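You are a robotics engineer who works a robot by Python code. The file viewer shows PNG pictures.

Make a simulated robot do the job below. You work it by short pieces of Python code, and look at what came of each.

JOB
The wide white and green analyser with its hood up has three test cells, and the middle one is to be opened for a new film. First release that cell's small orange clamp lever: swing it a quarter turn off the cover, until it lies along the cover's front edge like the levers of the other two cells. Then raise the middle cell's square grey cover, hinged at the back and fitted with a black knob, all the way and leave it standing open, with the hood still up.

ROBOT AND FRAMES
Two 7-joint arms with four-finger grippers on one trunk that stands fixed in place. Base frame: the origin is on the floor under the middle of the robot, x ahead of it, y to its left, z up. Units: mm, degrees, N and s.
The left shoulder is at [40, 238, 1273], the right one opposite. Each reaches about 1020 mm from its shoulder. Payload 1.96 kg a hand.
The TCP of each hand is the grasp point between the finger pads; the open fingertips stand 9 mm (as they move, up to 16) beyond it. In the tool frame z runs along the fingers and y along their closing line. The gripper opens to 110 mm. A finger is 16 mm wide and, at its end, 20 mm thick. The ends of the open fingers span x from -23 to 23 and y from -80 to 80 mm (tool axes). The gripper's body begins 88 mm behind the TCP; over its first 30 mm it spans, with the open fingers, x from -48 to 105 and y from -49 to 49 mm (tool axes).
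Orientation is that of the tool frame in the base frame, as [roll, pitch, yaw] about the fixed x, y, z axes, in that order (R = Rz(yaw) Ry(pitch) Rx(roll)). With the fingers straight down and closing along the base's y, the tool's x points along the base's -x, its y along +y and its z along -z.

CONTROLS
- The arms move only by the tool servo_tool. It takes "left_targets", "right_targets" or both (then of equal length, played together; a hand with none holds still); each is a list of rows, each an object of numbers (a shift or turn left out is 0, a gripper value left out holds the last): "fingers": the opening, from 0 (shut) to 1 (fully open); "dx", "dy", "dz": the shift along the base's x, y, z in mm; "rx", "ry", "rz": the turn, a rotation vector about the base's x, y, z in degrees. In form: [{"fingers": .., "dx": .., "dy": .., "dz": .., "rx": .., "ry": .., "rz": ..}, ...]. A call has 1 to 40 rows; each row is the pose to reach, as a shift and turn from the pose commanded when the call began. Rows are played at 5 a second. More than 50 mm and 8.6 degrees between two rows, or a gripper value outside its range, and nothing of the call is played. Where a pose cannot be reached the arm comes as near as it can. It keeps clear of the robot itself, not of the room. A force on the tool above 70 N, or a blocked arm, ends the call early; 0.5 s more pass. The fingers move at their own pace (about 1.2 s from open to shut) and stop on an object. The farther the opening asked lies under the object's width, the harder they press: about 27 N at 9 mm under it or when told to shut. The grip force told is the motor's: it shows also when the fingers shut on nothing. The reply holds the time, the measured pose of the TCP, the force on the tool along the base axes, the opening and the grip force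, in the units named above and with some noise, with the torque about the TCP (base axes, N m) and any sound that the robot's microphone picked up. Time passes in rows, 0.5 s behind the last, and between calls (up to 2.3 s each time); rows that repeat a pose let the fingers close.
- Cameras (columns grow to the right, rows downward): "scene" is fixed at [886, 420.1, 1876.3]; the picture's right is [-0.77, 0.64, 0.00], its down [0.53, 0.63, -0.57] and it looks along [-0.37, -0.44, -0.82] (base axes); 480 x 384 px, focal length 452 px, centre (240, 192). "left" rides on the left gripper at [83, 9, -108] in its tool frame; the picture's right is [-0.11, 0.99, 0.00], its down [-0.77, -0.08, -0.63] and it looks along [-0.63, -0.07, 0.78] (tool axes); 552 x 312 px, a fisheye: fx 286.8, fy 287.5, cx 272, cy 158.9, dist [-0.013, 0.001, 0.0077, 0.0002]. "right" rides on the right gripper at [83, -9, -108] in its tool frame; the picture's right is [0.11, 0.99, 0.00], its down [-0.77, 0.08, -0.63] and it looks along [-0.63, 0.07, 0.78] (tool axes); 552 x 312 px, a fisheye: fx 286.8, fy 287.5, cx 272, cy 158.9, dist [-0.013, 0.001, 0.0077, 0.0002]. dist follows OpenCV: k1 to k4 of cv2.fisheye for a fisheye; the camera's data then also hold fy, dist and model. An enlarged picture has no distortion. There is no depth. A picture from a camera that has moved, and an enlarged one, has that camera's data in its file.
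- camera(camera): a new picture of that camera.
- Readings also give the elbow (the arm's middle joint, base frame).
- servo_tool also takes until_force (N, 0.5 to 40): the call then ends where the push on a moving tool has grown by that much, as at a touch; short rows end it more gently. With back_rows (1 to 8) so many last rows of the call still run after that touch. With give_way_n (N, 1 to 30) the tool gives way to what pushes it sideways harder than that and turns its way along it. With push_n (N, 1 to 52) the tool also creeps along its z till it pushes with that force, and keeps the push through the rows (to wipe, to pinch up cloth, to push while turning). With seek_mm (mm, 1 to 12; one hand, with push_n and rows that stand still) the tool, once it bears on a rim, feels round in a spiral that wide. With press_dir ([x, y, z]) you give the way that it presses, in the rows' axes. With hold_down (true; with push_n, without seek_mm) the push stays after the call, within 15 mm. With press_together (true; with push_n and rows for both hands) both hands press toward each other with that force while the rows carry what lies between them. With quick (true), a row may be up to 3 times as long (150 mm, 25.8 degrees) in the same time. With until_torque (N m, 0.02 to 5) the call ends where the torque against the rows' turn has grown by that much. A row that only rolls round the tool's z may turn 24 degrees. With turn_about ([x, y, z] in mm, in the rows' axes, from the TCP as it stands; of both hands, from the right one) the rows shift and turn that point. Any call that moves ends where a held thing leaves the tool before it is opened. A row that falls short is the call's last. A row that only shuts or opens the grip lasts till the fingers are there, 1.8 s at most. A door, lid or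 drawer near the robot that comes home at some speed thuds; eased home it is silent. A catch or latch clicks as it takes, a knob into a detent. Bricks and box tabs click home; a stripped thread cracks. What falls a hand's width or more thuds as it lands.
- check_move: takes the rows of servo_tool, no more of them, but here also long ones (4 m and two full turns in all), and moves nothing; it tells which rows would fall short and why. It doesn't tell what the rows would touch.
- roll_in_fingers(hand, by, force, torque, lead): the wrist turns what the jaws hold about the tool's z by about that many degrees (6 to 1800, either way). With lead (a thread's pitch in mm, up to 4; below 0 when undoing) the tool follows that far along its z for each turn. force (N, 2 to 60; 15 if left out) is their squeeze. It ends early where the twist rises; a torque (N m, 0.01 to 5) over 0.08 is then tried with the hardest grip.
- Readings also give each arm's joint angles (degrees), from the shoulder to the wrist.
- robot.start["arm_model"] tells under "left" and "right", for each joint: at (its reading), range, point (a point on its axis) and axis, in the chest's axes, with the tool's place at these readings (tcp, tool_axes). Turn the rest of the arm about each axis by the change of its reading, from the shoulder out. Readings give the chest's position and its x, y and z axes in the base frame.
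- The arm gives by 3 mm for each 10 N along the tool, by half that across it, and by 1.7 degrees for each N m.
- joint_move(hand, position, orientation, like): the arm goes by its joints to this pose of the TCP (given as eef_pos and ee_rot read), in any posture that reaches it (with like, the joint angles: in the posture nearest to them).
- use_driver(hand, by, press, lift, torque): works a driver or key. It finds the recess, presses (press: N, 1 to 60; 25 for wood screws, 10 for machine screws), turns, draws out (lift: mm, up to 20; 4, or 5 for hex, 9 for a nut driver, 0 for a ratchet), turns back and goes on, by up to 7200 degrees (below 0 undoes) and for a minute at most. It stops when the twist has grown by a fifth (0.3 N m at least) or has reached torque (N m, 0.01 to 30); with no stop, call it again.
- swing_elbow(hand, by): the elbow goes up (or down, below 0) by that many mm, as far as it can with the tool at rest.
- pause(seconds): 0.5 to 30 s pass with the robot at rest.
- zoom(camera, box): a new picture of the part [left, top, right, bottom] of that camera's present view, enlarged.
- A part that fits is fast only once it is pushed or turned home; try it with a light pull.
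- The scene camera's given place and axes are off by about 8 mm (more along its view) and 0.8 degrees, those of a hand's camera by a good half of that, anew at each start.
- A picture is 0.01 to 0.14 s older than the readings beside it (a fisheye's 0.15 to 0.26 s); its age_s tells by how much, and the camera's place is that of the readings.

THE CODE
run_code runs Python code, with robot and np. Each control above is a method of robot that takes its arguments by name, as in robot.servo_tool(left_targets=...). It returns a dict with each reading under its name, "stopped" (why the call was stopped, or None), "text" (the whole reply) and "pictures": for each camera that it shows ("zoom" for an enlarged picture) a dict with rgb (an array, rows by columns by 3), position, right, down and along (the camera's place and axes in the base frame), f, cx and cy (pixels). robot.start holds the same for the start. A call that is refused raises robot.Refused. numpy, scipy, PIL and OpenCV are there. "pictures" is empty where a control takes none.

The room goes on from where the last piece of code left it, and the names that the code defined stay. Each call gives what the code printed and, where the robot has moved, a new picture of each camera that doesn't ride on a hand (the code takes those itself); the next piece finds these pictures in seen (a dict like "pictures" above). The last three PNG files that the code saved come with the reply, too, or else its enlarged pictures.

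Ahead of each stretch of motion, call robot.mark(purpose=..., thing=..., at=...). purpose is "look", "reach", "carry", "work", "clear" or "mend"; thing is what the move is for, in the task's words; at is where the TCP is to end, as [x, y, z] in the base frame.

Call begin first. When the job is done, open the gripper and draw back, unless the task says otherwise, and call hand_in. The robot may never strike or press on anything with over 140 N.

Request:
begin()

```text
The code runs in /workdir/runs/start0.
t: 0.0
left_eef_pos: [298.9, 210.3, 1363.0]
left_ee_rot: [-180.0, -0.1, -172.7]
left_ft_force: [-0.3, 0.3, 0.1]
left_wrist_torque: [0.02, 0.0, -0.02]
left_width: 110.2
left_finger_force: 0.1
left_joint angles: [120.2, 44.5, -63.5, 128.6, -94.4, 139.8, -128.2]
left_elbow: [323.1, 526.6, 1454.3]
right_eef_pos: [351.3, -101.1, 1312.2]
right_ee_rot: [-180.0, 0.0, -172.7]
right_ft_force: [0.2, -0.3, 0.4]
right_wrist_torque: [0.0, -0.03, 0.03]
right_width: 110.1
right_finger_force: 0.0
right_joint angles: [113.3, 29.3, -68.4, 124.6, -100.5, 129.8, -130.3]
right_elbow: [406.7, -427.6, 1444.9]
chest position: [0.5, 0.7, 1271.9]
chest axes: [[1.0, 0.0, 0.0], [0.0, 1.0, 0.0], [0.0, 0.0, 1.0]]
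at 0 s; pictures: scene
```

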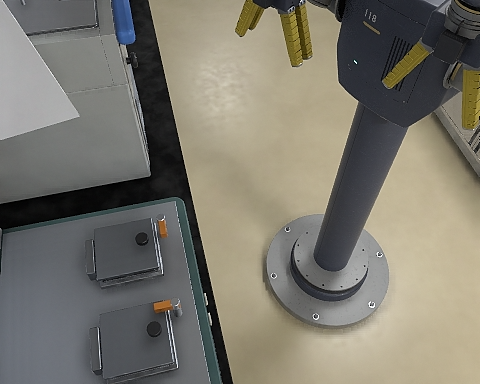

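```python
from PIL import Image
print(robot.start.keys())
print(robot.start['arm_model'])
def save(p,name,scale=1):
    im=Image.fromarray(np.asarray(p['rgb']).astype('uint8'))
    if scale!=1: im=im.resize((int(im.width*scale),int(im.height*scale)),Image.LANCZOS)
    im.save(name)
S0=robot.start['pictures']['scene']
print({k:v for k,v in S0.items() if k!='rgb'})
L0=robot.camera(camera='left')['pictures']['left']
R0=robot.camera(camera='right')['pictures']['right']
print({k:v for k,v in L0.items() if k!='rgb'})
print({k:v for k,v in R0.items() if k!='rgb'})
save(S0,'s.png',2);save(L0,'l.png',2);save(R0,'r.png',2)
```

```text
dict_keys(['stopped', 'text', 't', 'left_eef_pos', 'left_ee_rot', 'left_ft_force', 'left_wrist_torque', 'left_width', 'left_finger_force', 'left_joint angles', 'left_elbow', 'right_eef_pos', 'right_ee_rot', 'right_ft_force', 'right_wrist_torque', 'right_width', 'right_finger_force', 'right_joint angles', 'right_elbow', 'chest position', 'chest axes', 'pictures', 'arm_model'])
{'left': {'at': [120.23, 44.51, -63.47, 128.57, -94.4, 139.84, -128.24], 'range': [[-66.0, 170.0], [-23.0, 147.0], [-147.0, 147.0], [2.0, 144.0], [-164.0, 164.0], [-164.0, 164.0], [-172.0, 172.0]], 'point': [[40.0, 161.1, 0.0], [40.0, 238.3, 0.0], [121.8, 331.4, 47.7], [323.2, 527.4, 182.1], [330.7, 429.5, 241.5], [298.8, 210.9, 317.4], [298.8, 210.8, 262.4]], 'axis': [[0.0, -1.0, 0.0], [-0.5034, 0.0, 0.864], [-0.6162, -0.701, -0.359], [0.7209, -0.3185, -0.6155], [0.1362, 0.9359, -0.3247], [0.6068, 0.619, 0.4985], [0.0008, 0.0019, 1.0]], 'slides': [False, False, False, False, False, False, False], 'tcp': [298.7, 210.5, 89.5], 'tool_axes': [[-0.9919, -0.1271, 0.001], [-0.1271, 0.9919, -0.0017], [-0.0008, -0.0019, -1.0]]}, 'right': {'at': [113.28, 29.29, -68.44, 124.64, -100.47,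 129.79, -130.3], 'range': [[-66.0, 170.0], [-23.0, 147.0], [-147.0, 147.0], [2.0, 144.0], [-164.0, 164.0], [-164.0, 164.0], [-172.0, 172.0]], 'point': [[40.0, -161.1, 0.0], [40.0, -238.3, 0.0], [146.4, -303.3, 45.8], [403.6, -427.9, 169.7], [405.1, -322.1, 214.0], [351.1, -101.3, 267.7], [351.1, -101.3, 212.7]], 'axis': [[0.0, -1.0, 0.0], [0.3953, 0.0, -0.9186], [0.8012, -0.4892, 0.3447], [-0.5327, -0.3205, 0.7833], [-0.2311, 0.9454, 0.2296], [-0.725, 0.4733, -0.5003], [0.0002, 0.0, -1.0]], 'slides': [False, False, False, False, False, False, False], 'tcp': [351.1, -101.3, 39.8], 'tool_axes': [[-0.9922, -0.1247, -0.0002], [-0.1247, 0.9922, -0.0001], [0.0002, 0.0, -1.0]]}}
{'position': array([ 886. ,  420.1, 1876.3]), 'right': array([-0.7652,  0.6437,  0.    ]), 'down': array([ 0.5269,  0.6264, -0.5745]), 'along': array([-0.3698, -0.4396, -0.8185]), 'f': 452.0, 'cx': 240.0, 'cy': 192.0, 'age_s': 0.087}
{'position': array([ 215.2,  209.4, 1470.7]), 'right': array([-0.0221,  0.9998, -0.0011]), 'down': array([0.7768, 0.0178, 0.6295]), 'along': array([ 0.6294,  0.013 , -0.777 ]), 'f': 286.8, 'cx': 272.0, 'cy': 158.9, 'fy': 287.5, 'dist': array([-0.013 ,  0.001 ,  0.0077,  0.0002]), 'model': 'fisheye', 'age_s': 0.218}
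{'position': array([ 269.8, -120.2, 1421.5]), 'right': array([-2.303e-01,  9.731e-01, -4.000e-04]), 'down': array([0.7555, 0.179 , 0.6302]), 'along': array([ 0.6134,  0.1448, -0.7763]), 'f': 286.8, 'cx': 272.0, 'cy': 158.9, 'fy': 287.5, 'dist': array([-0.013 ,  0.001 ,  0.0077,  0.0002]), 'model': 'fisheye', 'age_s': 0.226}
at 0 s; pictures: s.png, l.png, r.png
```

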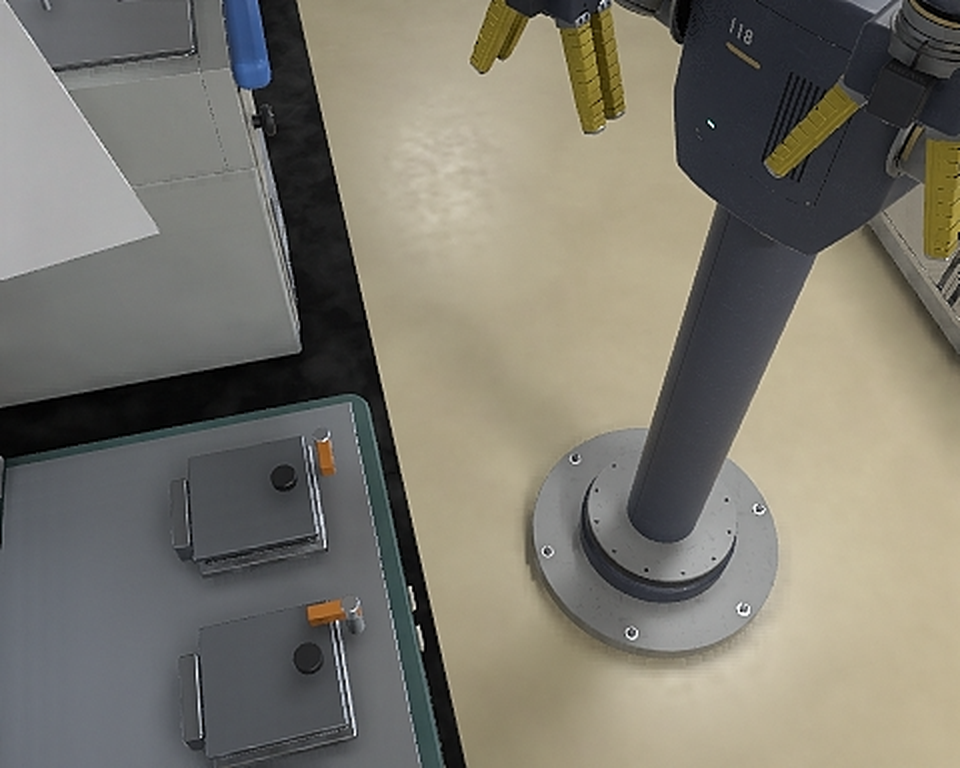

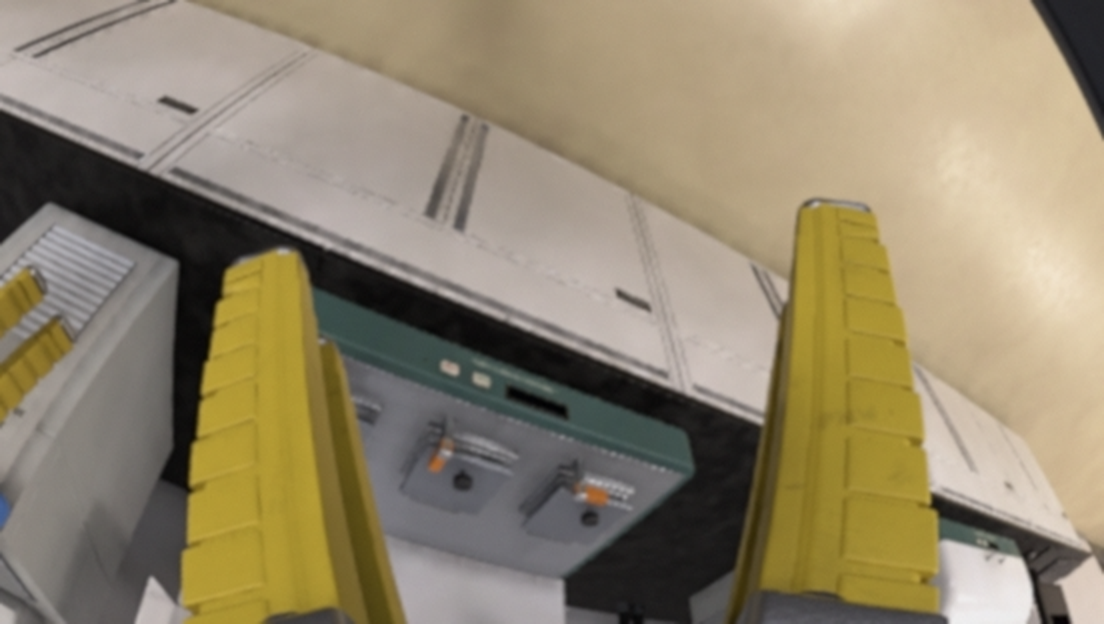

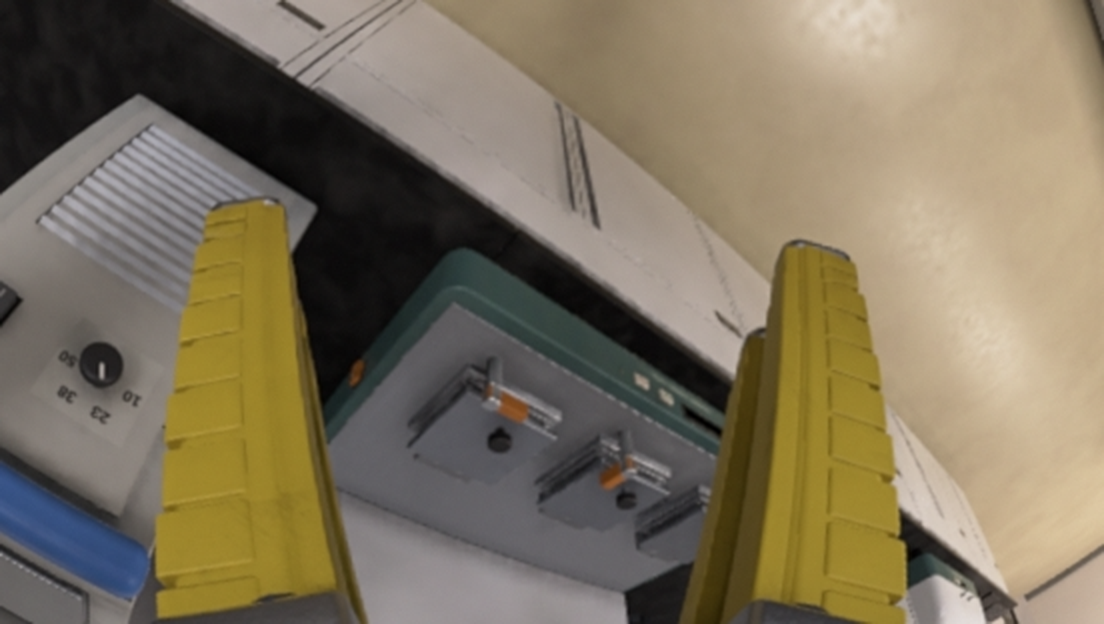

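```python
ZS=robot.zoom(camera='scene',box=[80,280,200,384])['pictures']['zoom']
ZL=robot.zoom(camera='left',box=[190,195,280,270])['pictures']['zoom']
ZR=robot.zoom(camera='right',box=[260,205,350,280])['pictures']['zoom']
for z,n in((ZS,'zs'),(ZL,'zl'),(ZR,'zr')):
    print(z['rgb'].shape,{k:v for k,v in z.items() if k!='rgb'}); save(z,n+'.png')
```

```text
(384, 480, 3) {'position': array([ 886. ,  420.1, 1876.3]), 'right': array([-0.7652,  0.6437,  0.    ]), 'down': array([ 0.5269,  0.6264, -0.5745]), 'along': array([-0.3698, -0.4396, -0.8185]), 'f': 1668.9, 'cx': 609.2, 'cy': -324.9, 'age_s': 0.087}
(552, 552, 3) {'position': array([ 215.2,  209.4, 1470.7]), 'right': array([-0.0221,  0.9998, -0.0011]), 'down': array([0.7768, 0.0178, 0.6295]), 'along': array([ 0.6294,  0.013 , -0.777 ]), 'f': 1619.9, 'cx': 504.0, 'cy': -167.3, 'age_s': 0.218}
(552, 552, 3) {'position': array([ 269.8, -120.2, 1421.5]), 'right': array([-2.303e-01,  9.731e-01, -4.000e-04]), 'down': array([0.7555, 0.179 , 0.6302]), 'along': array([ 0.6134,  0.1448, -0.7763]), 'f': 1609.2, 'cx': 71.4, 'cy': -226.2, 'age_s': 0.226}
at 0 s; pictures: zs.png, zl.png, zr.png
```

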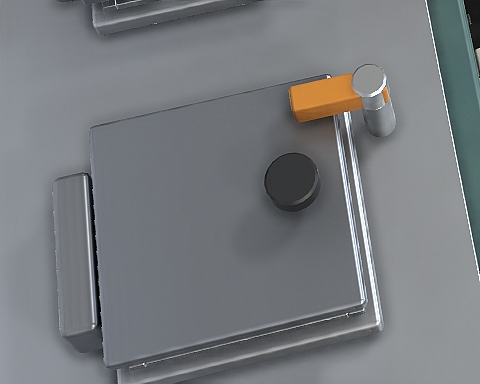

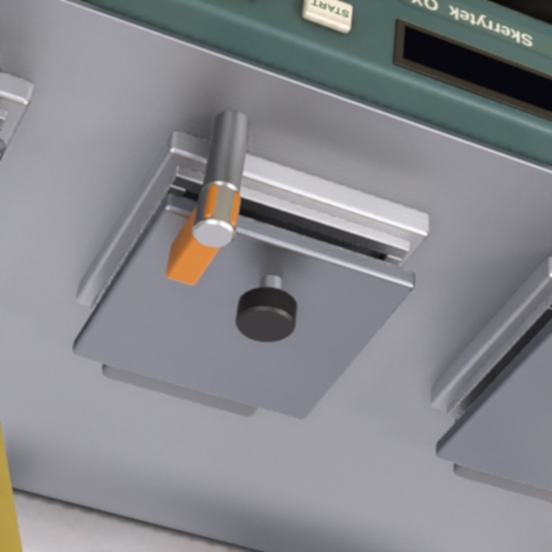

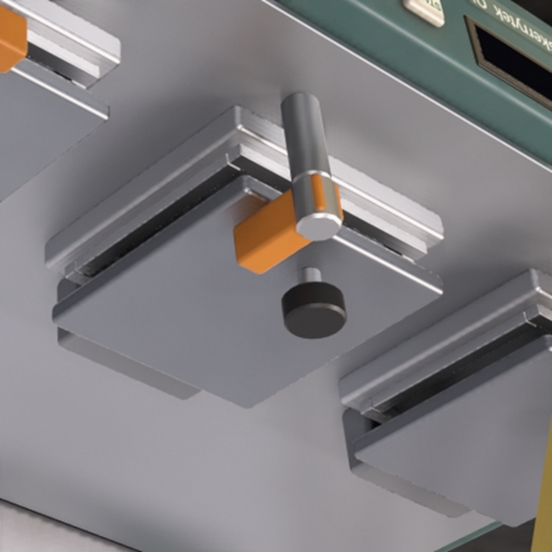

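```python
def ray(p,uv):
    d=p['along']+p['right']*(uv[0]-p['cx'])/p['f']+p['down']*(uv[1]-p['cy'])/p.get('fy',p['f'])
    return np.array(p['position'],float),d/np.linalg.norm(d)
def tri(obs):
    A=np.zeros((3,3));b=np.zeros(3);rs=[ray(*o) for o in obs]
    for o,d in rs:
        M=np.eye(3)-np.outer(d,d);A+=M;b+=M@o
    X=np.linalg.solve(A,b)
    return X,[round(float(np.linalg.norm(np.cross(X-o,d))),1) for o,d in rs]
def proj(p,X):
    v=np.array(X)-p['position'];z=v@p['along']
    return np.array([p['cx']+p['f']*(v@p['right'])/z,p['cy']+p.get('fy',p['f'])*(v@p['down'])/z])
def onz(p,uv,z):
    o,d=ray(p,uv);return o+d*(z-o[2])/d[2]
np.set_printoptions(precision=1,suppress=True)
pts={'post':[(369,79),(213,232),(319,226)],
'knob':[(291,178),(266,321),(315,319)],
'cFR':[(329,75),(167,208),(246,190)],
'cFL':[(366,303),(413,286),(441,294)],
'cBR':[(90,128),(74,351),(54,322)],
'cBL':[(105,363),(303,418),(248,408)],
}
for k,v in pts.items():
    print(k,*tri(list(zip((ZS,ZL,ZR),v))), 'LR',*tri(list(zip((ZL,ZR),v[1:]))))
for z,n in((ZS,'zs'),(ZL,'zl'),(ZR,'zr')): save(z,n+'.png',2)
```

```text
post [ 770.9   96.  1047.9] [5.0, 4.8, 5.2] LR [ 774.4   98.9 1044.1] [4.2, 4.2]
knob [ 830.7  114.2 1049.8] [5.3, 4.9, 5.6] LR [ 834.1  117.3 1046.2] [4.4, 4.4]
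cFR [ 783.1   72.  1026.4] [4.9, 5.0, 5.2] LR [ 787.1   74.7 1022.1] [4.2, 4.2]
cFL [ 836.3  178.3 1025.1] [3.0, 5.5, 5.5] LR [ 841.5  181.  1020.8] [5.0, 5.0]
cBR [ 894.5   16.4 1025.9] [5.9, 3.7, 5.6] LR [ 895.1   19.1 1023.8] [3.7, 3.7]
cBL [ 947.6  122.5 1025.1] [5.5, 4.9, 6.9] LR [ 947.5  125.2 1023.7] [5.3, 5.3]
at 0 s; pictures: zs.png, zl.png, zr.png
```

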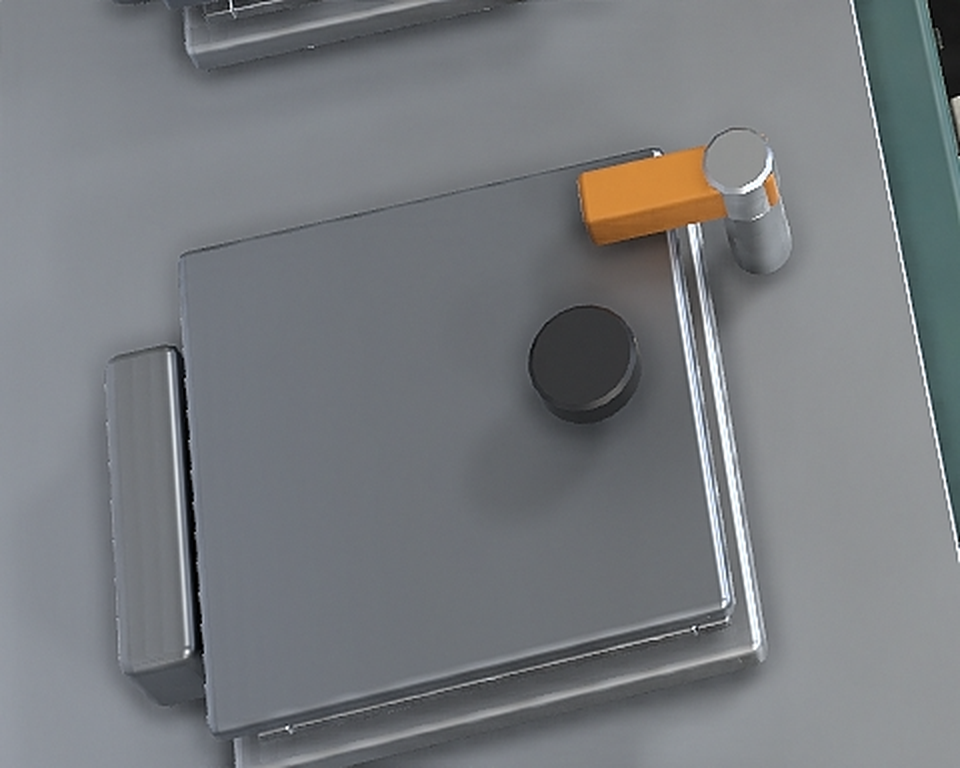

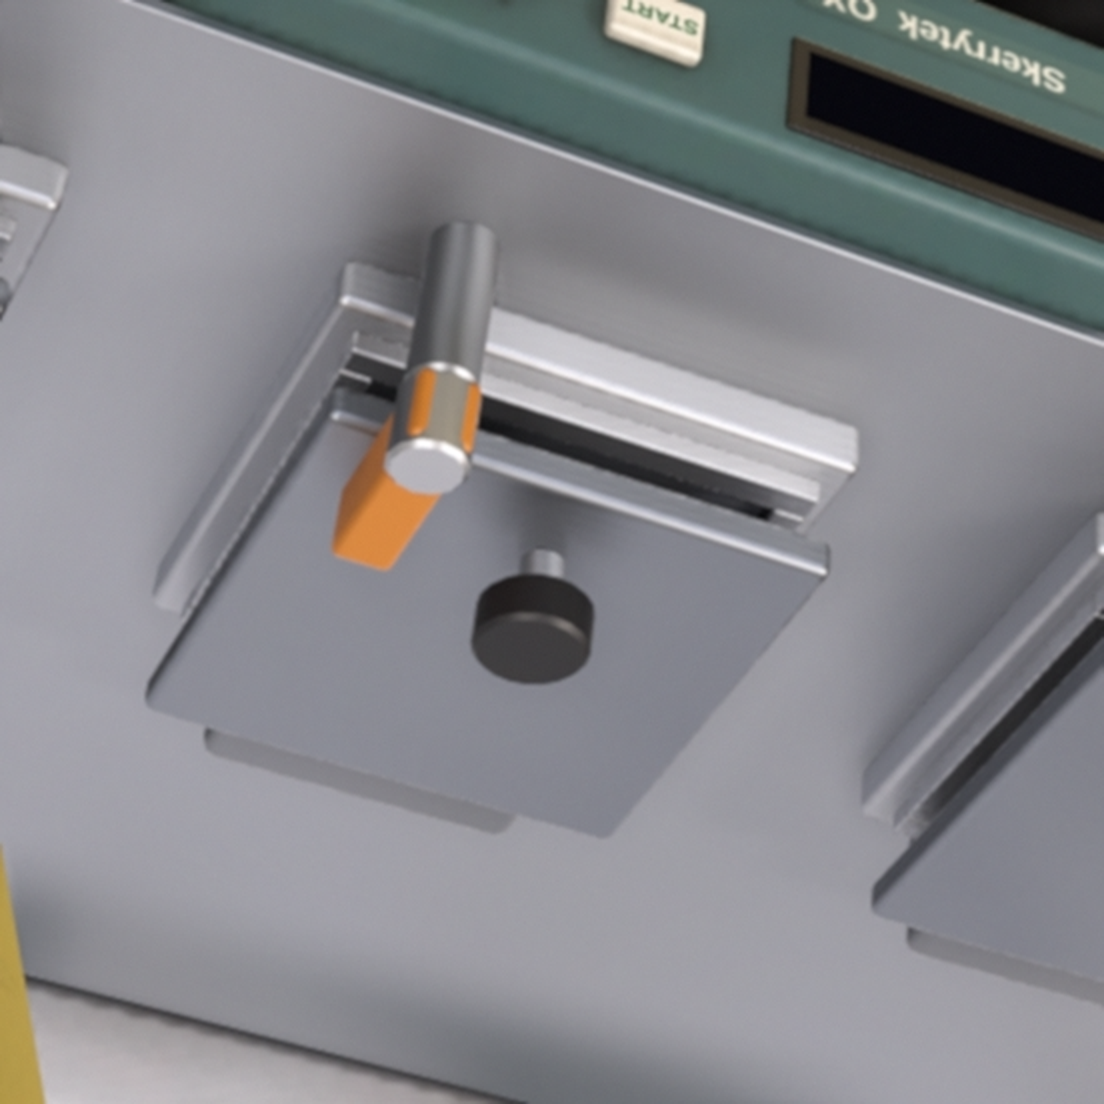

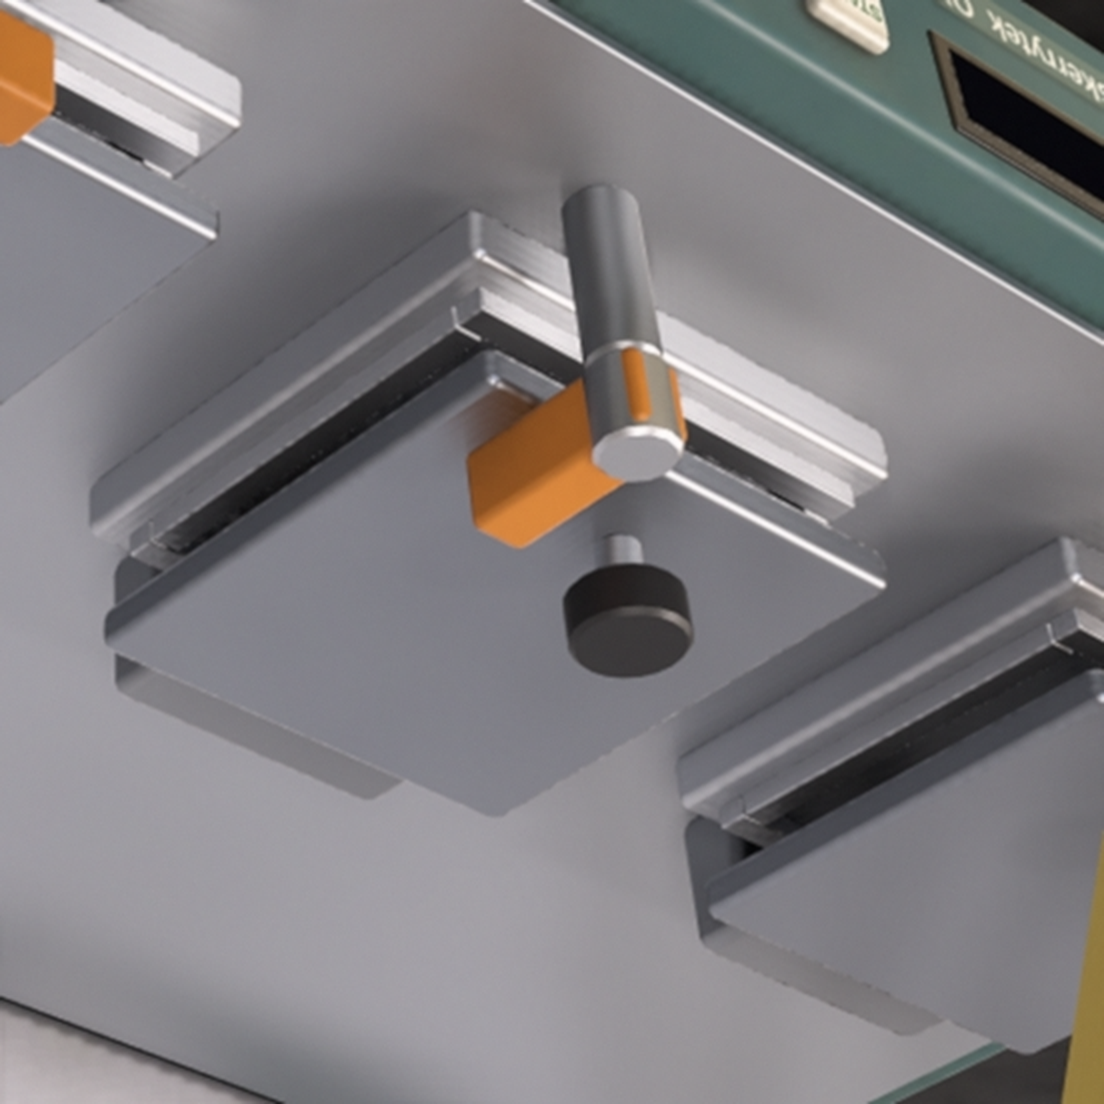

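```python
ZS2=robot.zoom(camera='scene',box=[0,0,240,300])['pictures']['zoom']
ZL2=robot.zoom(camera='left',box=[150,150,370,312])['pictures']['zoom']
ZR2=robot.zoom(camera='right',box=[150,120,370,312])['pictures']['zoom']
for z,n in((ZS2,'zs'),(ZL2,'zl'),(ZR2,'zr')):
    print(z['rgb'].shape,{k:v for k,v in z.items() if k in('f','cx','cy')}); save(z,n+'.png',2)
```

```text
(384, 480, 3) {'f': 578.5, 'cx': 307.2, 'cy': 245.8}
(552, 552, 3) {'f': 607.8, 'cx': 309.6, 'cy': 91.9}
(552, 552, 3) {'f': 607.8, 'cx': 309.6, 'cy': 126.0}
at 0 s; pictures: zs.png, zl.png, zr.png
```

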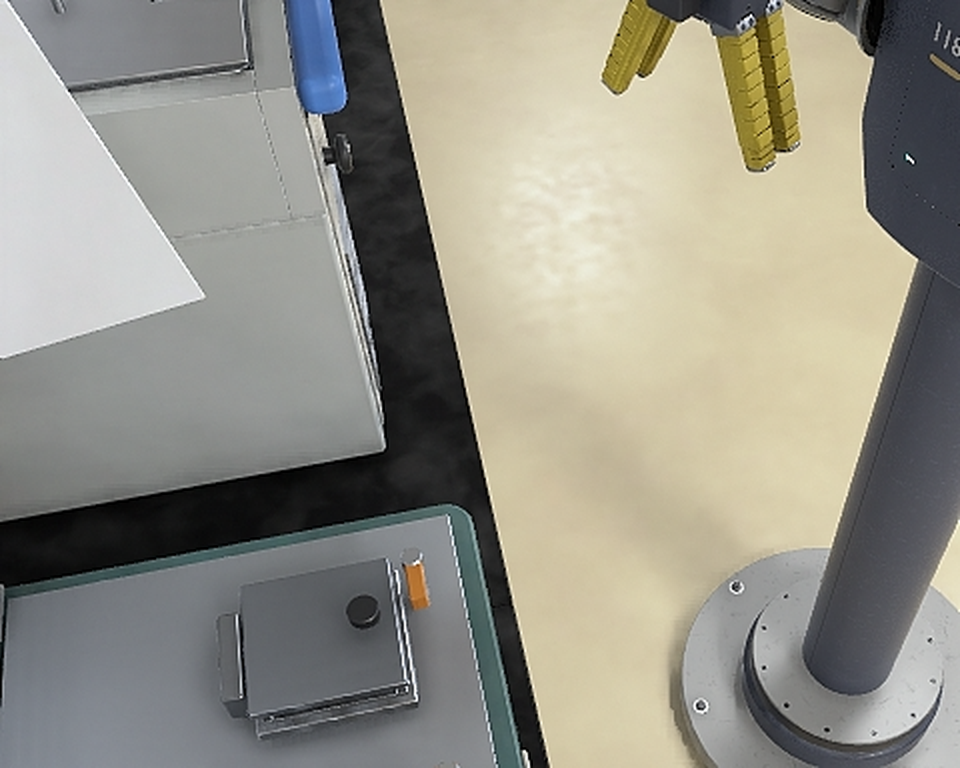

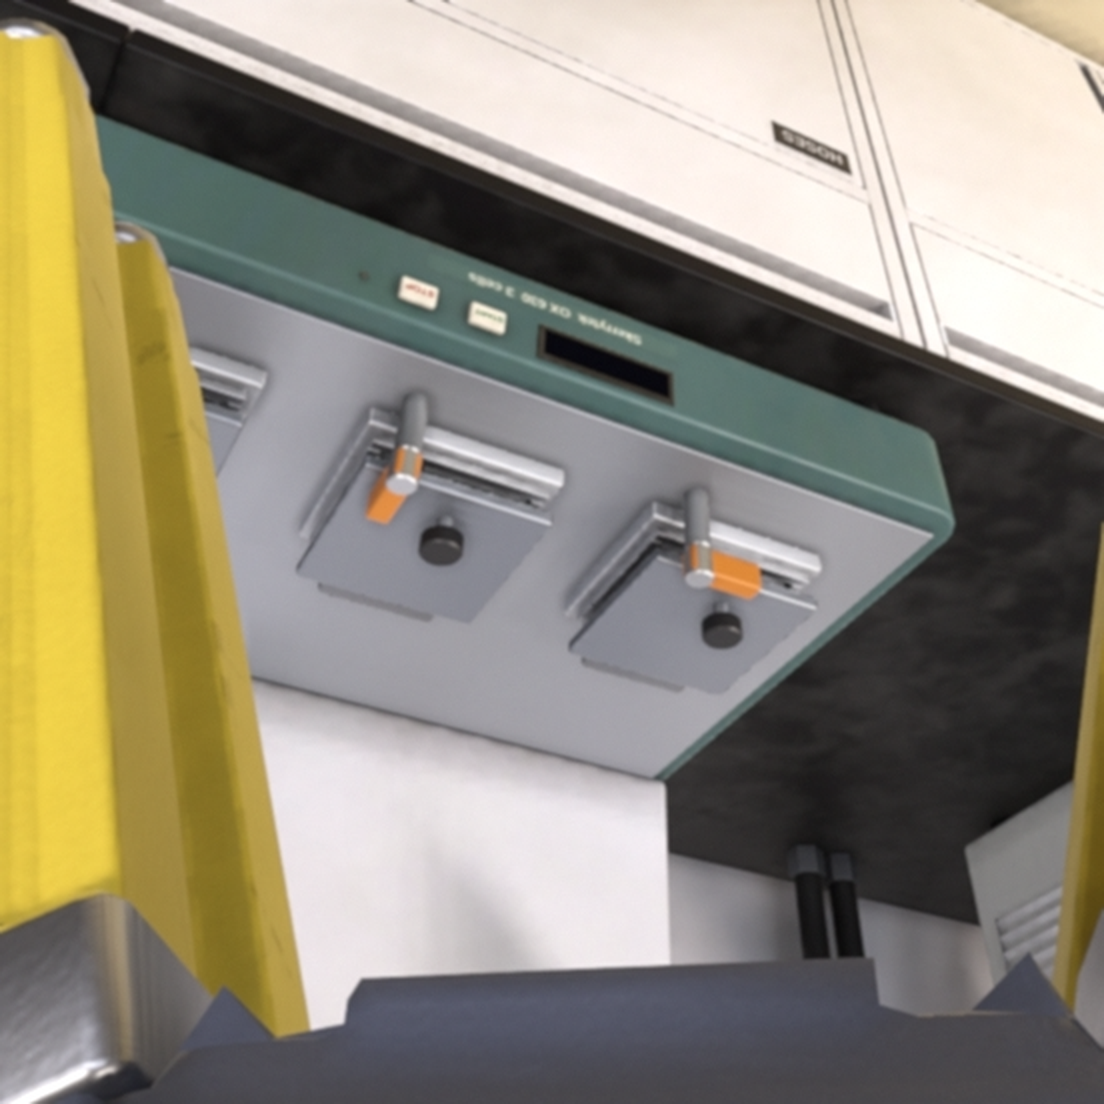

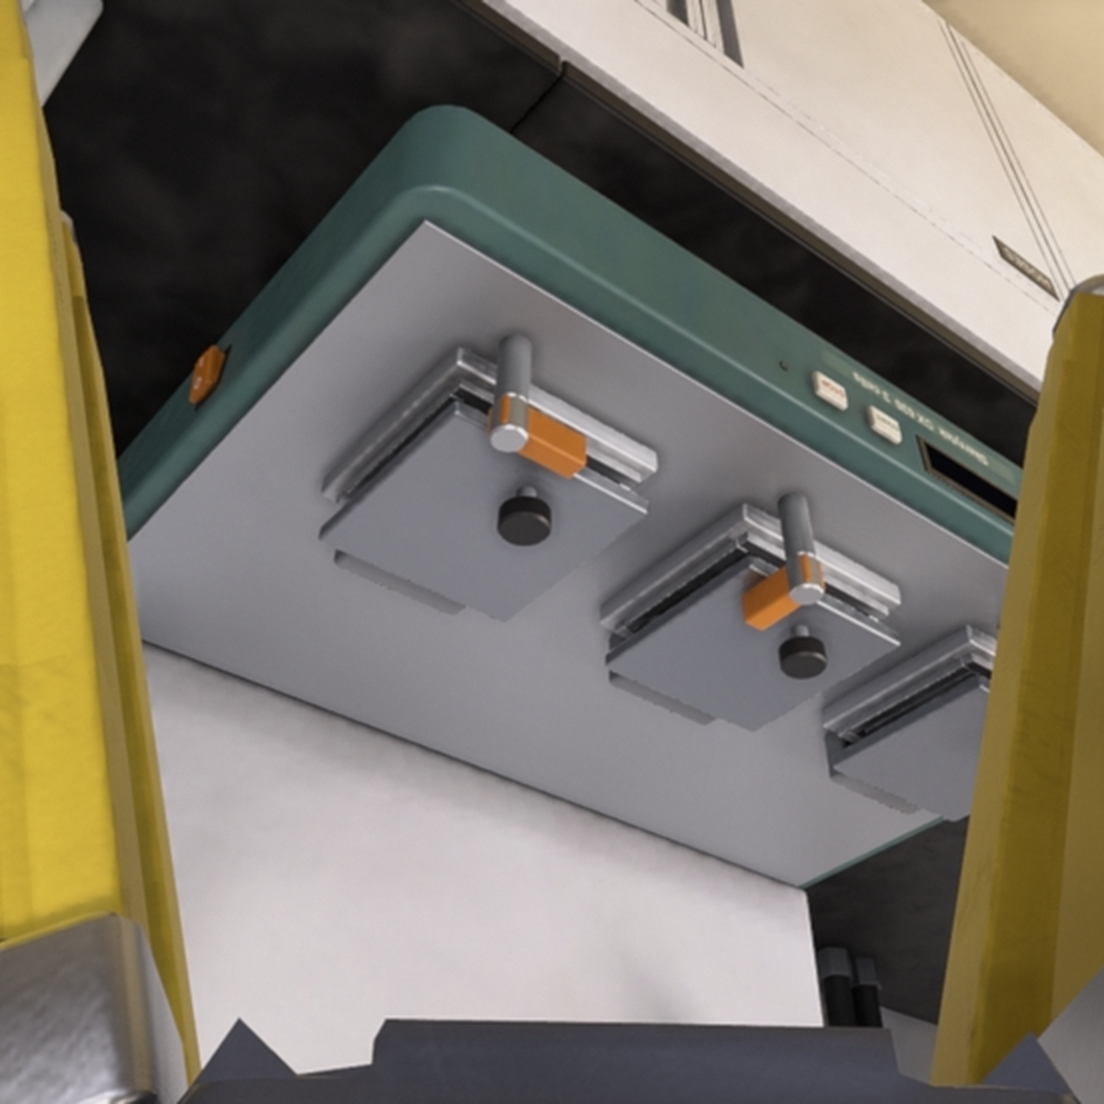

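```python
from scipy.optimize import least_squares
from scipy.spatial.transform import Rotation as Rot
h=lambda u,v:(u/2-0.25,v/2-0.25)
OBS={
'post':[(ZS,h(738,159)),(ZL,h(427,467)),(ZR,h(638,453))],
'knob':[(ZS,h(582,357)),(ZL,h(532,650)),(ZR,h(630,643))],
'cFR':[(ZS,h(661,148)),(ZL,h(332,414)),(ZR,h(493,378))],
'cFL':[(ZS,h(731,606)),(ZL,h(829,572)),(ZR,h(887,586))],
'cBR':[(ZS,h(179,255)),(ZL,h(144,703)),(ZR,h(104,644))],
'cBL':[(ZS,h(208,725)),(ZL,h(607,838)),(ZR,h(497,818))],
'bFR':[(ZL,h(343,301)),(ZR,h(477,255))],
'bFL':[(ZS,h(763,648)),(ZL,h(855,467)),(ZR,h(887,475))],
'postR':[(ZS2,h(412,557)),(ZR2,h(509,437))],
'knobR':[(ZS2,h(362,609)),(ZR2,h(524,526))],
'deckFR':[(ZS2,h(449,514)),(ZR2,h(426,221))],
'deckBL':[(ZL2,h(654,777)),(ZR2,h(802,886))],
}
def camid(p):
    return 'S' if abs(p['position'][2]-1876.3)<1 else ('L' if p['position'][1]>0 else 'R')
def corr(p,c):
    q=dict(p);R=Rot.from_rotvec(np.radians(c[3:6])).as_matrix()
    q['position']=p['position']+c[:3]
    for k in('right','down','along'):q[k]=R@p[k]
    return q
names=list(OBS)
X0=np.array([tri(OBS[k])[0] for k in names])
def res(x):
    C={'S':x[0:6],'L':x[6:12],'R':x[12:18]};X=x[18:].reshape(-1,3);r=[]
    for k,P in zip(names,X):
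        for p,uv in OBS[k]: r+=list((proj(corr(p,C[camid(p)]),P)-uv)/0.8)
    r+=list(C['S']/np.array([5,5,7,.5,.5,.5]))
    for c in 'LR': r+=list(C[c]/np.array([3,3,3,.3,.3,.3]))
    D=dict(zip(names,X))
    zs=[D[k][2] for k in('cFR','cFL','cBR','cBL')]
    r+=list((np.array(zs)-np.mean(zs))/0.3)+[(D['post'][2]-D['postR'][2])/.3,(D['knob'][2]-D['knobR'][2])/.3,(D['deckFR'][2]-D['deckBL'][2])/.5]
    return np.array(r)
s=least_squares(res,np.r_[np.zeros(18),X0.ravel()])
print(s.cost,np.round(s.x[:18].reshape(3,6),2).tolist())
D=dict(zip(names,s.x[18:].reshape(-1,3)))
U=(D['cBR']+D['cBL']-D['cFR']-D['cFL']);U[2]=0;U/=np.linalg.norm(U)
V=(D['cFL']+D['cBL']-D['cFR']-D['cBR']);V[2]=0;V/=np.linalg.norm(V)
V2=D['post']-D['postR']
print(np.degrees(np.arctan2(U[1],U[0])),np.degrees(np.arctan2(V[1],V[0]))-90,np.degrees(np.arctan2(V2[1],V2[0]))-90)
V=np.cross([0,0,1],U);O=(D['cFR']+D['cFL'])/2
B=np.array([U,V,[0,0,1]])
for k in names: print(k,D[k],B@(D[k]-O))
cS=s.x[:6];cL=s.x[6:12];cR=s.x[12:18]
# hood corner
vs=(B@(D['deckFR']-O))[1]-12
for uv in(h(205,296),h(0,358),h(25,0)):
    o,d=ray(corr(ZS2,cS),uv);ol=B@(o-O);dl=B@d
    print('hood',ol+dl*(vs-ol[1])/dl[1],ol)
print('shoulders',B@(np.array([40,238,1273])-O),B@(np.array([40,-238,1273])-O))
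```

```text
17.755741210580656 [[2.04, 3.29, -13.47, 0.02, 0.04, 0.04], [0.35, 0.19, -1.65, -0.37, 0.22, 0.22], [-1.09, -1.37, 4.13, 0.46, -0.1, -0.27]]
-26.860294262515943 -26.350773710931378 -26.39497633726699
post [ 775.    99.  1045.7] [-20.4 -42.8  21.9]
knob [ 834.6  117.2 1049. ] [24.5  0.3 25.1]
cFR [ 785.9   74.5 1024. ] [  0.4 -59.8   0.1]
cFL [ 839.2  181.5 1023.8] [-0.4 59.8 -0.1]
cBR [ 897.5   18.1 1023.8] [125.4 -59.7  -0. ]
cBL [ 950.2  125.1 1024.1] [124.1  59.7   0.3]
bFR [781.8  72.4 996.1] [ -2.3 -63.5 -27.7]
bFL [837.5 186.5 995.5] [ -4.1  63.5 -28.4]
postR [ 689.3  -73.7 1045.7] [ -18.8 -235.7   21.8]
knobR [ 748.1  -56.2 1048.9] [  25.8 -193.4   25.1]
deckFR [ 622.3 -128.1  982.7] [ -54.  -314.4  -41.2]
deckBL [1245.   261.7  982.7] [325.4 314.6 -41.2]
hood [  80.3 -326.4  258.3] [-66.1 297.6 839. ]
hood [ 228.1 -326.4  231.6] [-66.1 297.6 839. ]
hood [ 109.7 -326.4  485.7] [-66.1 297.6 839. ]
shoulders [-738.9 -250.9  249.1] [-523.8 -675.6  249.1]
at 0 s; pictures: none, as the robot has not moved
```

```python
ZF=robot.zoom(camera='scene',box=[225,0,325,80])['pictures']['zoom']
ZF2=robot.zoom(camera='scene',box=[370,40,480,135])['pictures']['zoom']
ZS3=robot.zoom(camera='scene',box=[80,205,180,295])['pictures']['zoom']
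save(ZF,'a.png',2);save(ZF2,'b.png',2);save(ZS3,'c.png',2)
ang=np.radians(-26.5);U=np.array([np.cos(ang),np.sin(ang),0]);V=np.cross([0,0,1],U);B=np.array([U,V,[0,0,1]])
loc=lambda X:B@(np.array(X)-O)
W=lambda l:O+B.T@np.array(l,float)
zs,zl,zr=corr(ZS,cS),corr(ZL,cL),corr(ZR,cR)
for k,o in {'levtipR':[(zs,h(579,174)),(zl,h(332,556)),(zr,h(475,527))],
'levtipL':[(zs,h(586,222)),(zl,h(388,572)),(zr,h(520,550))],
'hingeBR':[(zs,h(105,360)),(zl,h(205,750)),(zr,h(117,692))],
'hingeBL':[(zs,h(121,672)),(zl,h(502,835)),(zr,h(370,801))],
'cFRbot':[(zl,h(335,388)),(zr,h(488,349))],
'lowFRtop':[(zl,h(353,352)),(zr,h(480,308))],
'lowFLtop':[(zl,h(817,503)),(zr,h(853,507))],
'lowFRbot':[(zl,h(356,332)),(zr,h(477,288))],
}.items():
    X,e=tri(o);print(k,loc(X),e)
print('hinge front',loc(onz(zs,h(178,346),O[2])),loc(onz(zs,h(196,655),O[2])))
for k in names: print(k,loc(D[k]))
```

```text
levtipR [ 19.6 -48.9  20.6] [0.1, 0.1, 0.2]
levtipL [ 19.7 -36.   20.4] [0.1, 0.1, 0.1]
hingeBR [146.4 -39.3  -6.2] [0.2, 0.3, 0.3]
hingeBL [146.2  39.   -6.4] [0.0, 0.1, 0.1]
cFRbot [ -0.3 -60.6  -6.4] [0.1, 0.1]
lowFRtop [  3.7 -57.4 -20.5] [0.1, 0.1]
lowFLtop [  3.2  57.1 -20.5] [0.2, 0.2]
lowFRbot [  3.7 -57.6 -25.8] [0.0, 0.0]
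hinge front [126.6 -36.    0. ] [126.8  41.3   0. ]
post [-20.6 -42.7  21.9]
knob [24.5  0.2 25.1]
cFR [  0.  -59.8   0.1]
cFL [-0.  59.8 -0.1]
cBR [125.1 -60.5  -0. ]
cBL [124.5  58.9   0.3]
bFR [ -2.7 -63.4 -27.7]
bFL [ -3.7  63.5 -28.4]
postR [ -20.3 -235.5   21.8]
knobR [  24.6 -193.6   25.1]
deckFR [ -56.  -314.1  -41.2]
deckBL [327.3 312.6 -41.2]
at 0 s; pictures: a.png, b.png, c.png
```

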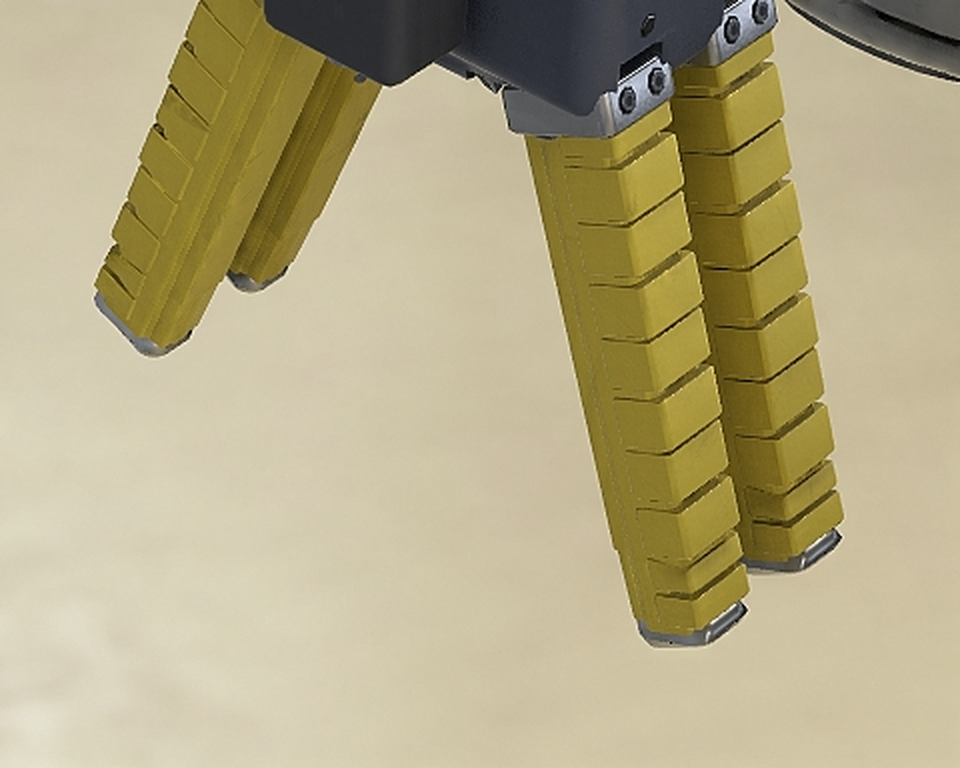

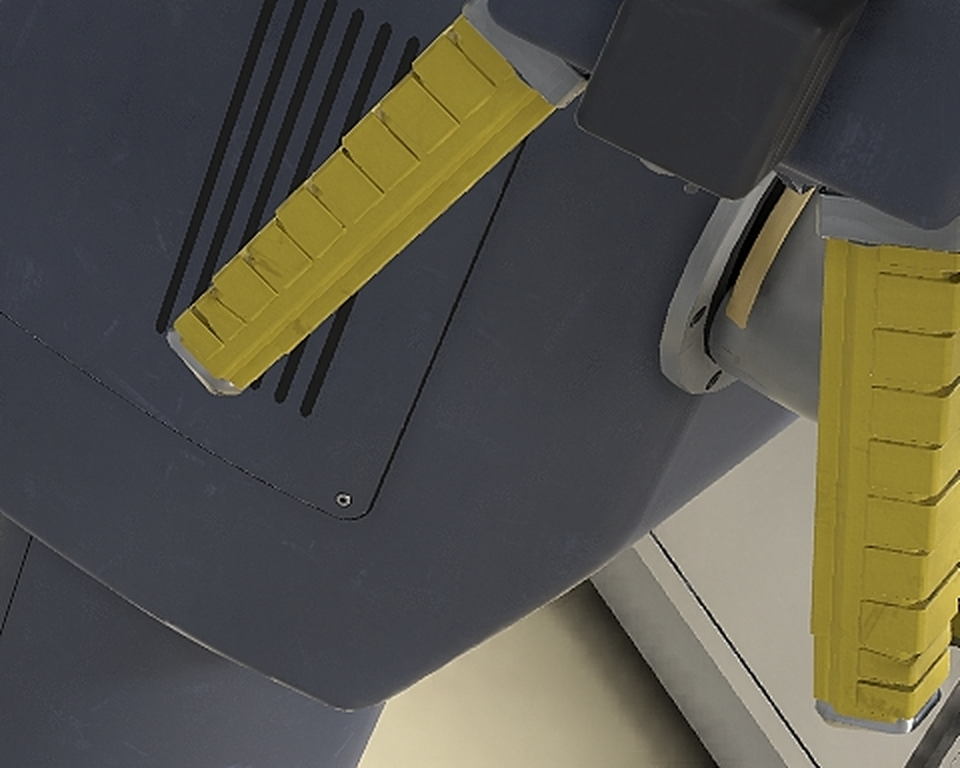

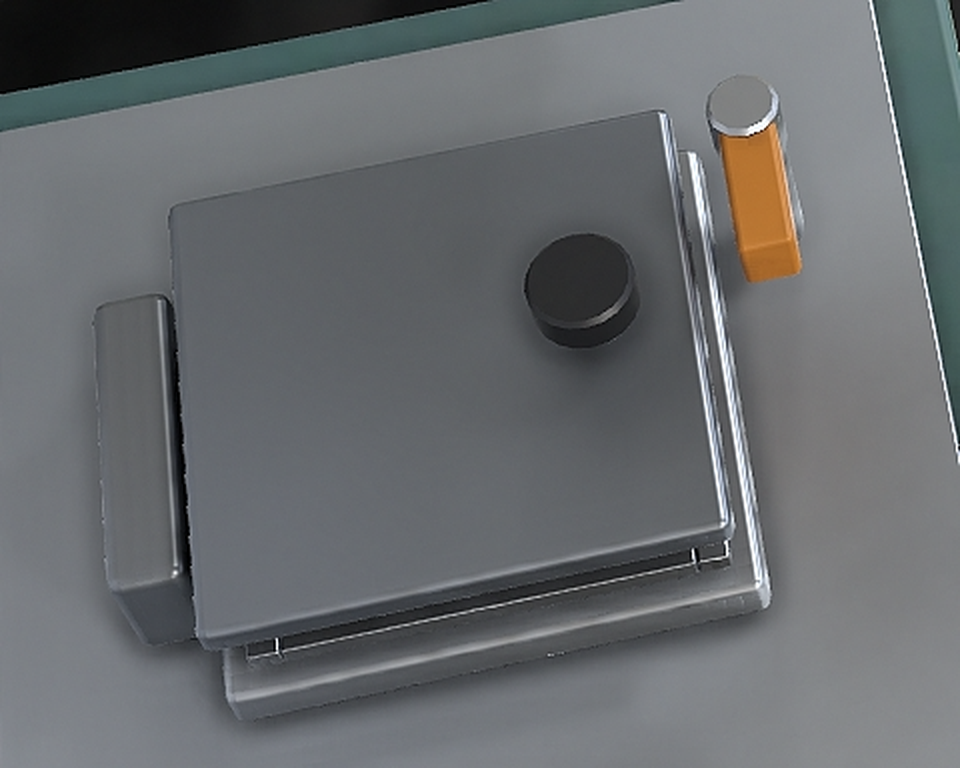

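```python
def Rof(rpy): return Rot.from_euler('xyz',rpy,degrees=True)
CMD={s_:[np.array(robot.start[s_+'_eef_pos'],float),Rof(robot.start[s_+'_ee_rot'])] for s_ in('left','right')}
def Rloc(el,az=0,roll=0):
    # fingers point back (+u) and down by el, turned by az to the left; roll 0 = camera on top / far side
    e=np.radians(el);z=np.array([np.cos(e),0,-np.sin(e)]);x=np.array([np.sin(e),0,np.cos(e)]);y=np.cross(z,x)
    return Rot.from_matrix(B.T)*Rot.from_euler('z',az,degrees=True)*Rot.from_matrix(np.c_[x,y,z])*Rot.from_euler('z',roll,degrees=True)
def row(hand,P,R,f=None):
    d=P-CMD[hand][0];r=np.degrees((R*CMD[hand][1].inv()).as_rotvec())
    o=dict(dx=d[0],dy=d[1],dz=d[2],rx=r[0],ry=r[1],rz=r[2]);o={k:float(v) for k,v in o.items()}
    if f is not None:o['fingers']=float(np.clip(f,0,1))
    return o
POST=np.array([-20.6,-42.7,21.9]);KN=np.array([24.5,0.2,19.5])
seq=[(W(POST+[3,0,70]),Rloc(90,180)),(W(POST+[3,0,0]),Rloc(90,180)),(W(POST+[0,3,0]),Rloc(90,270)),(W(POST+[0,3,40]),Rloc(90,270)),
(W([-20,-20,80]),Rloc(60,0,45)),(W([-5,0,60]),Rloc(30)),(W([28,0,36]),Rloc(30)),(W([60,0,82]),Rloc(45)),(W([107,0,111]),Rloc(57))]
r=robot.check_move(left_targets=[row('left',*p) for p in seq]);print(r['text'])
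for roll in(0,90,-90,180):
    seq=[(W([-260,-260,180]),Rloc(55,35,180+(((roll-180+180)%360-180)/2))),(W([-60,-110,100]),Rloc(20,35,roll)),(W([45,-25,55]),Rloc(20,35,roll)),(W([125,-25,90]),Rloc(15,35,roll))]
    r=robot.check_move(right_targets=[row('right',*p) for p in seq]);print(roll,r['text'])
print(loc(CMD['right'][0]),loc(CMD['left'][0]))
```

```text
left hand would fall short: row 1, 2, 3 (row 1: joint 7 at its end (1 is at the shoulder); short by 150.0 mm and 9.0 degrees; another posture of the arm reaches the last pose)
0 right hand would fall short: row 2, 3, 4 (row 2: joint 5 at its end (1 is at the shoulder); short by 62.0 mm and 64.0 degrees; another posture of the arm reaches the last pose)
90 right hand would fall short: row 2, 3, 4 (row 2: joint 3, 5 at its end (1 is at the shoulder); short by 27.0 mm and 6.0 degrees; another posture of the arm reaches the last pose)
-90 right hand would fall short: row 2, 3, 4 (row 2: joint 3, 5 at its end (1 is at the shoulder); short by 56.0 mm and 12.0 degrees; another posture of the arm reaches the last pose)
180 right hand would fall short: row 2, 3, 4 (row 2: joint 3, 5 at its end (1 is at the shoulder); short by 33.0 mm and 5.0 degrees; another posture of the arm reaches the last pose)
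[-310.6 -410.8  288.3] [-496.4 -155.5  339.1]
at 0 s; pictures: scene
```

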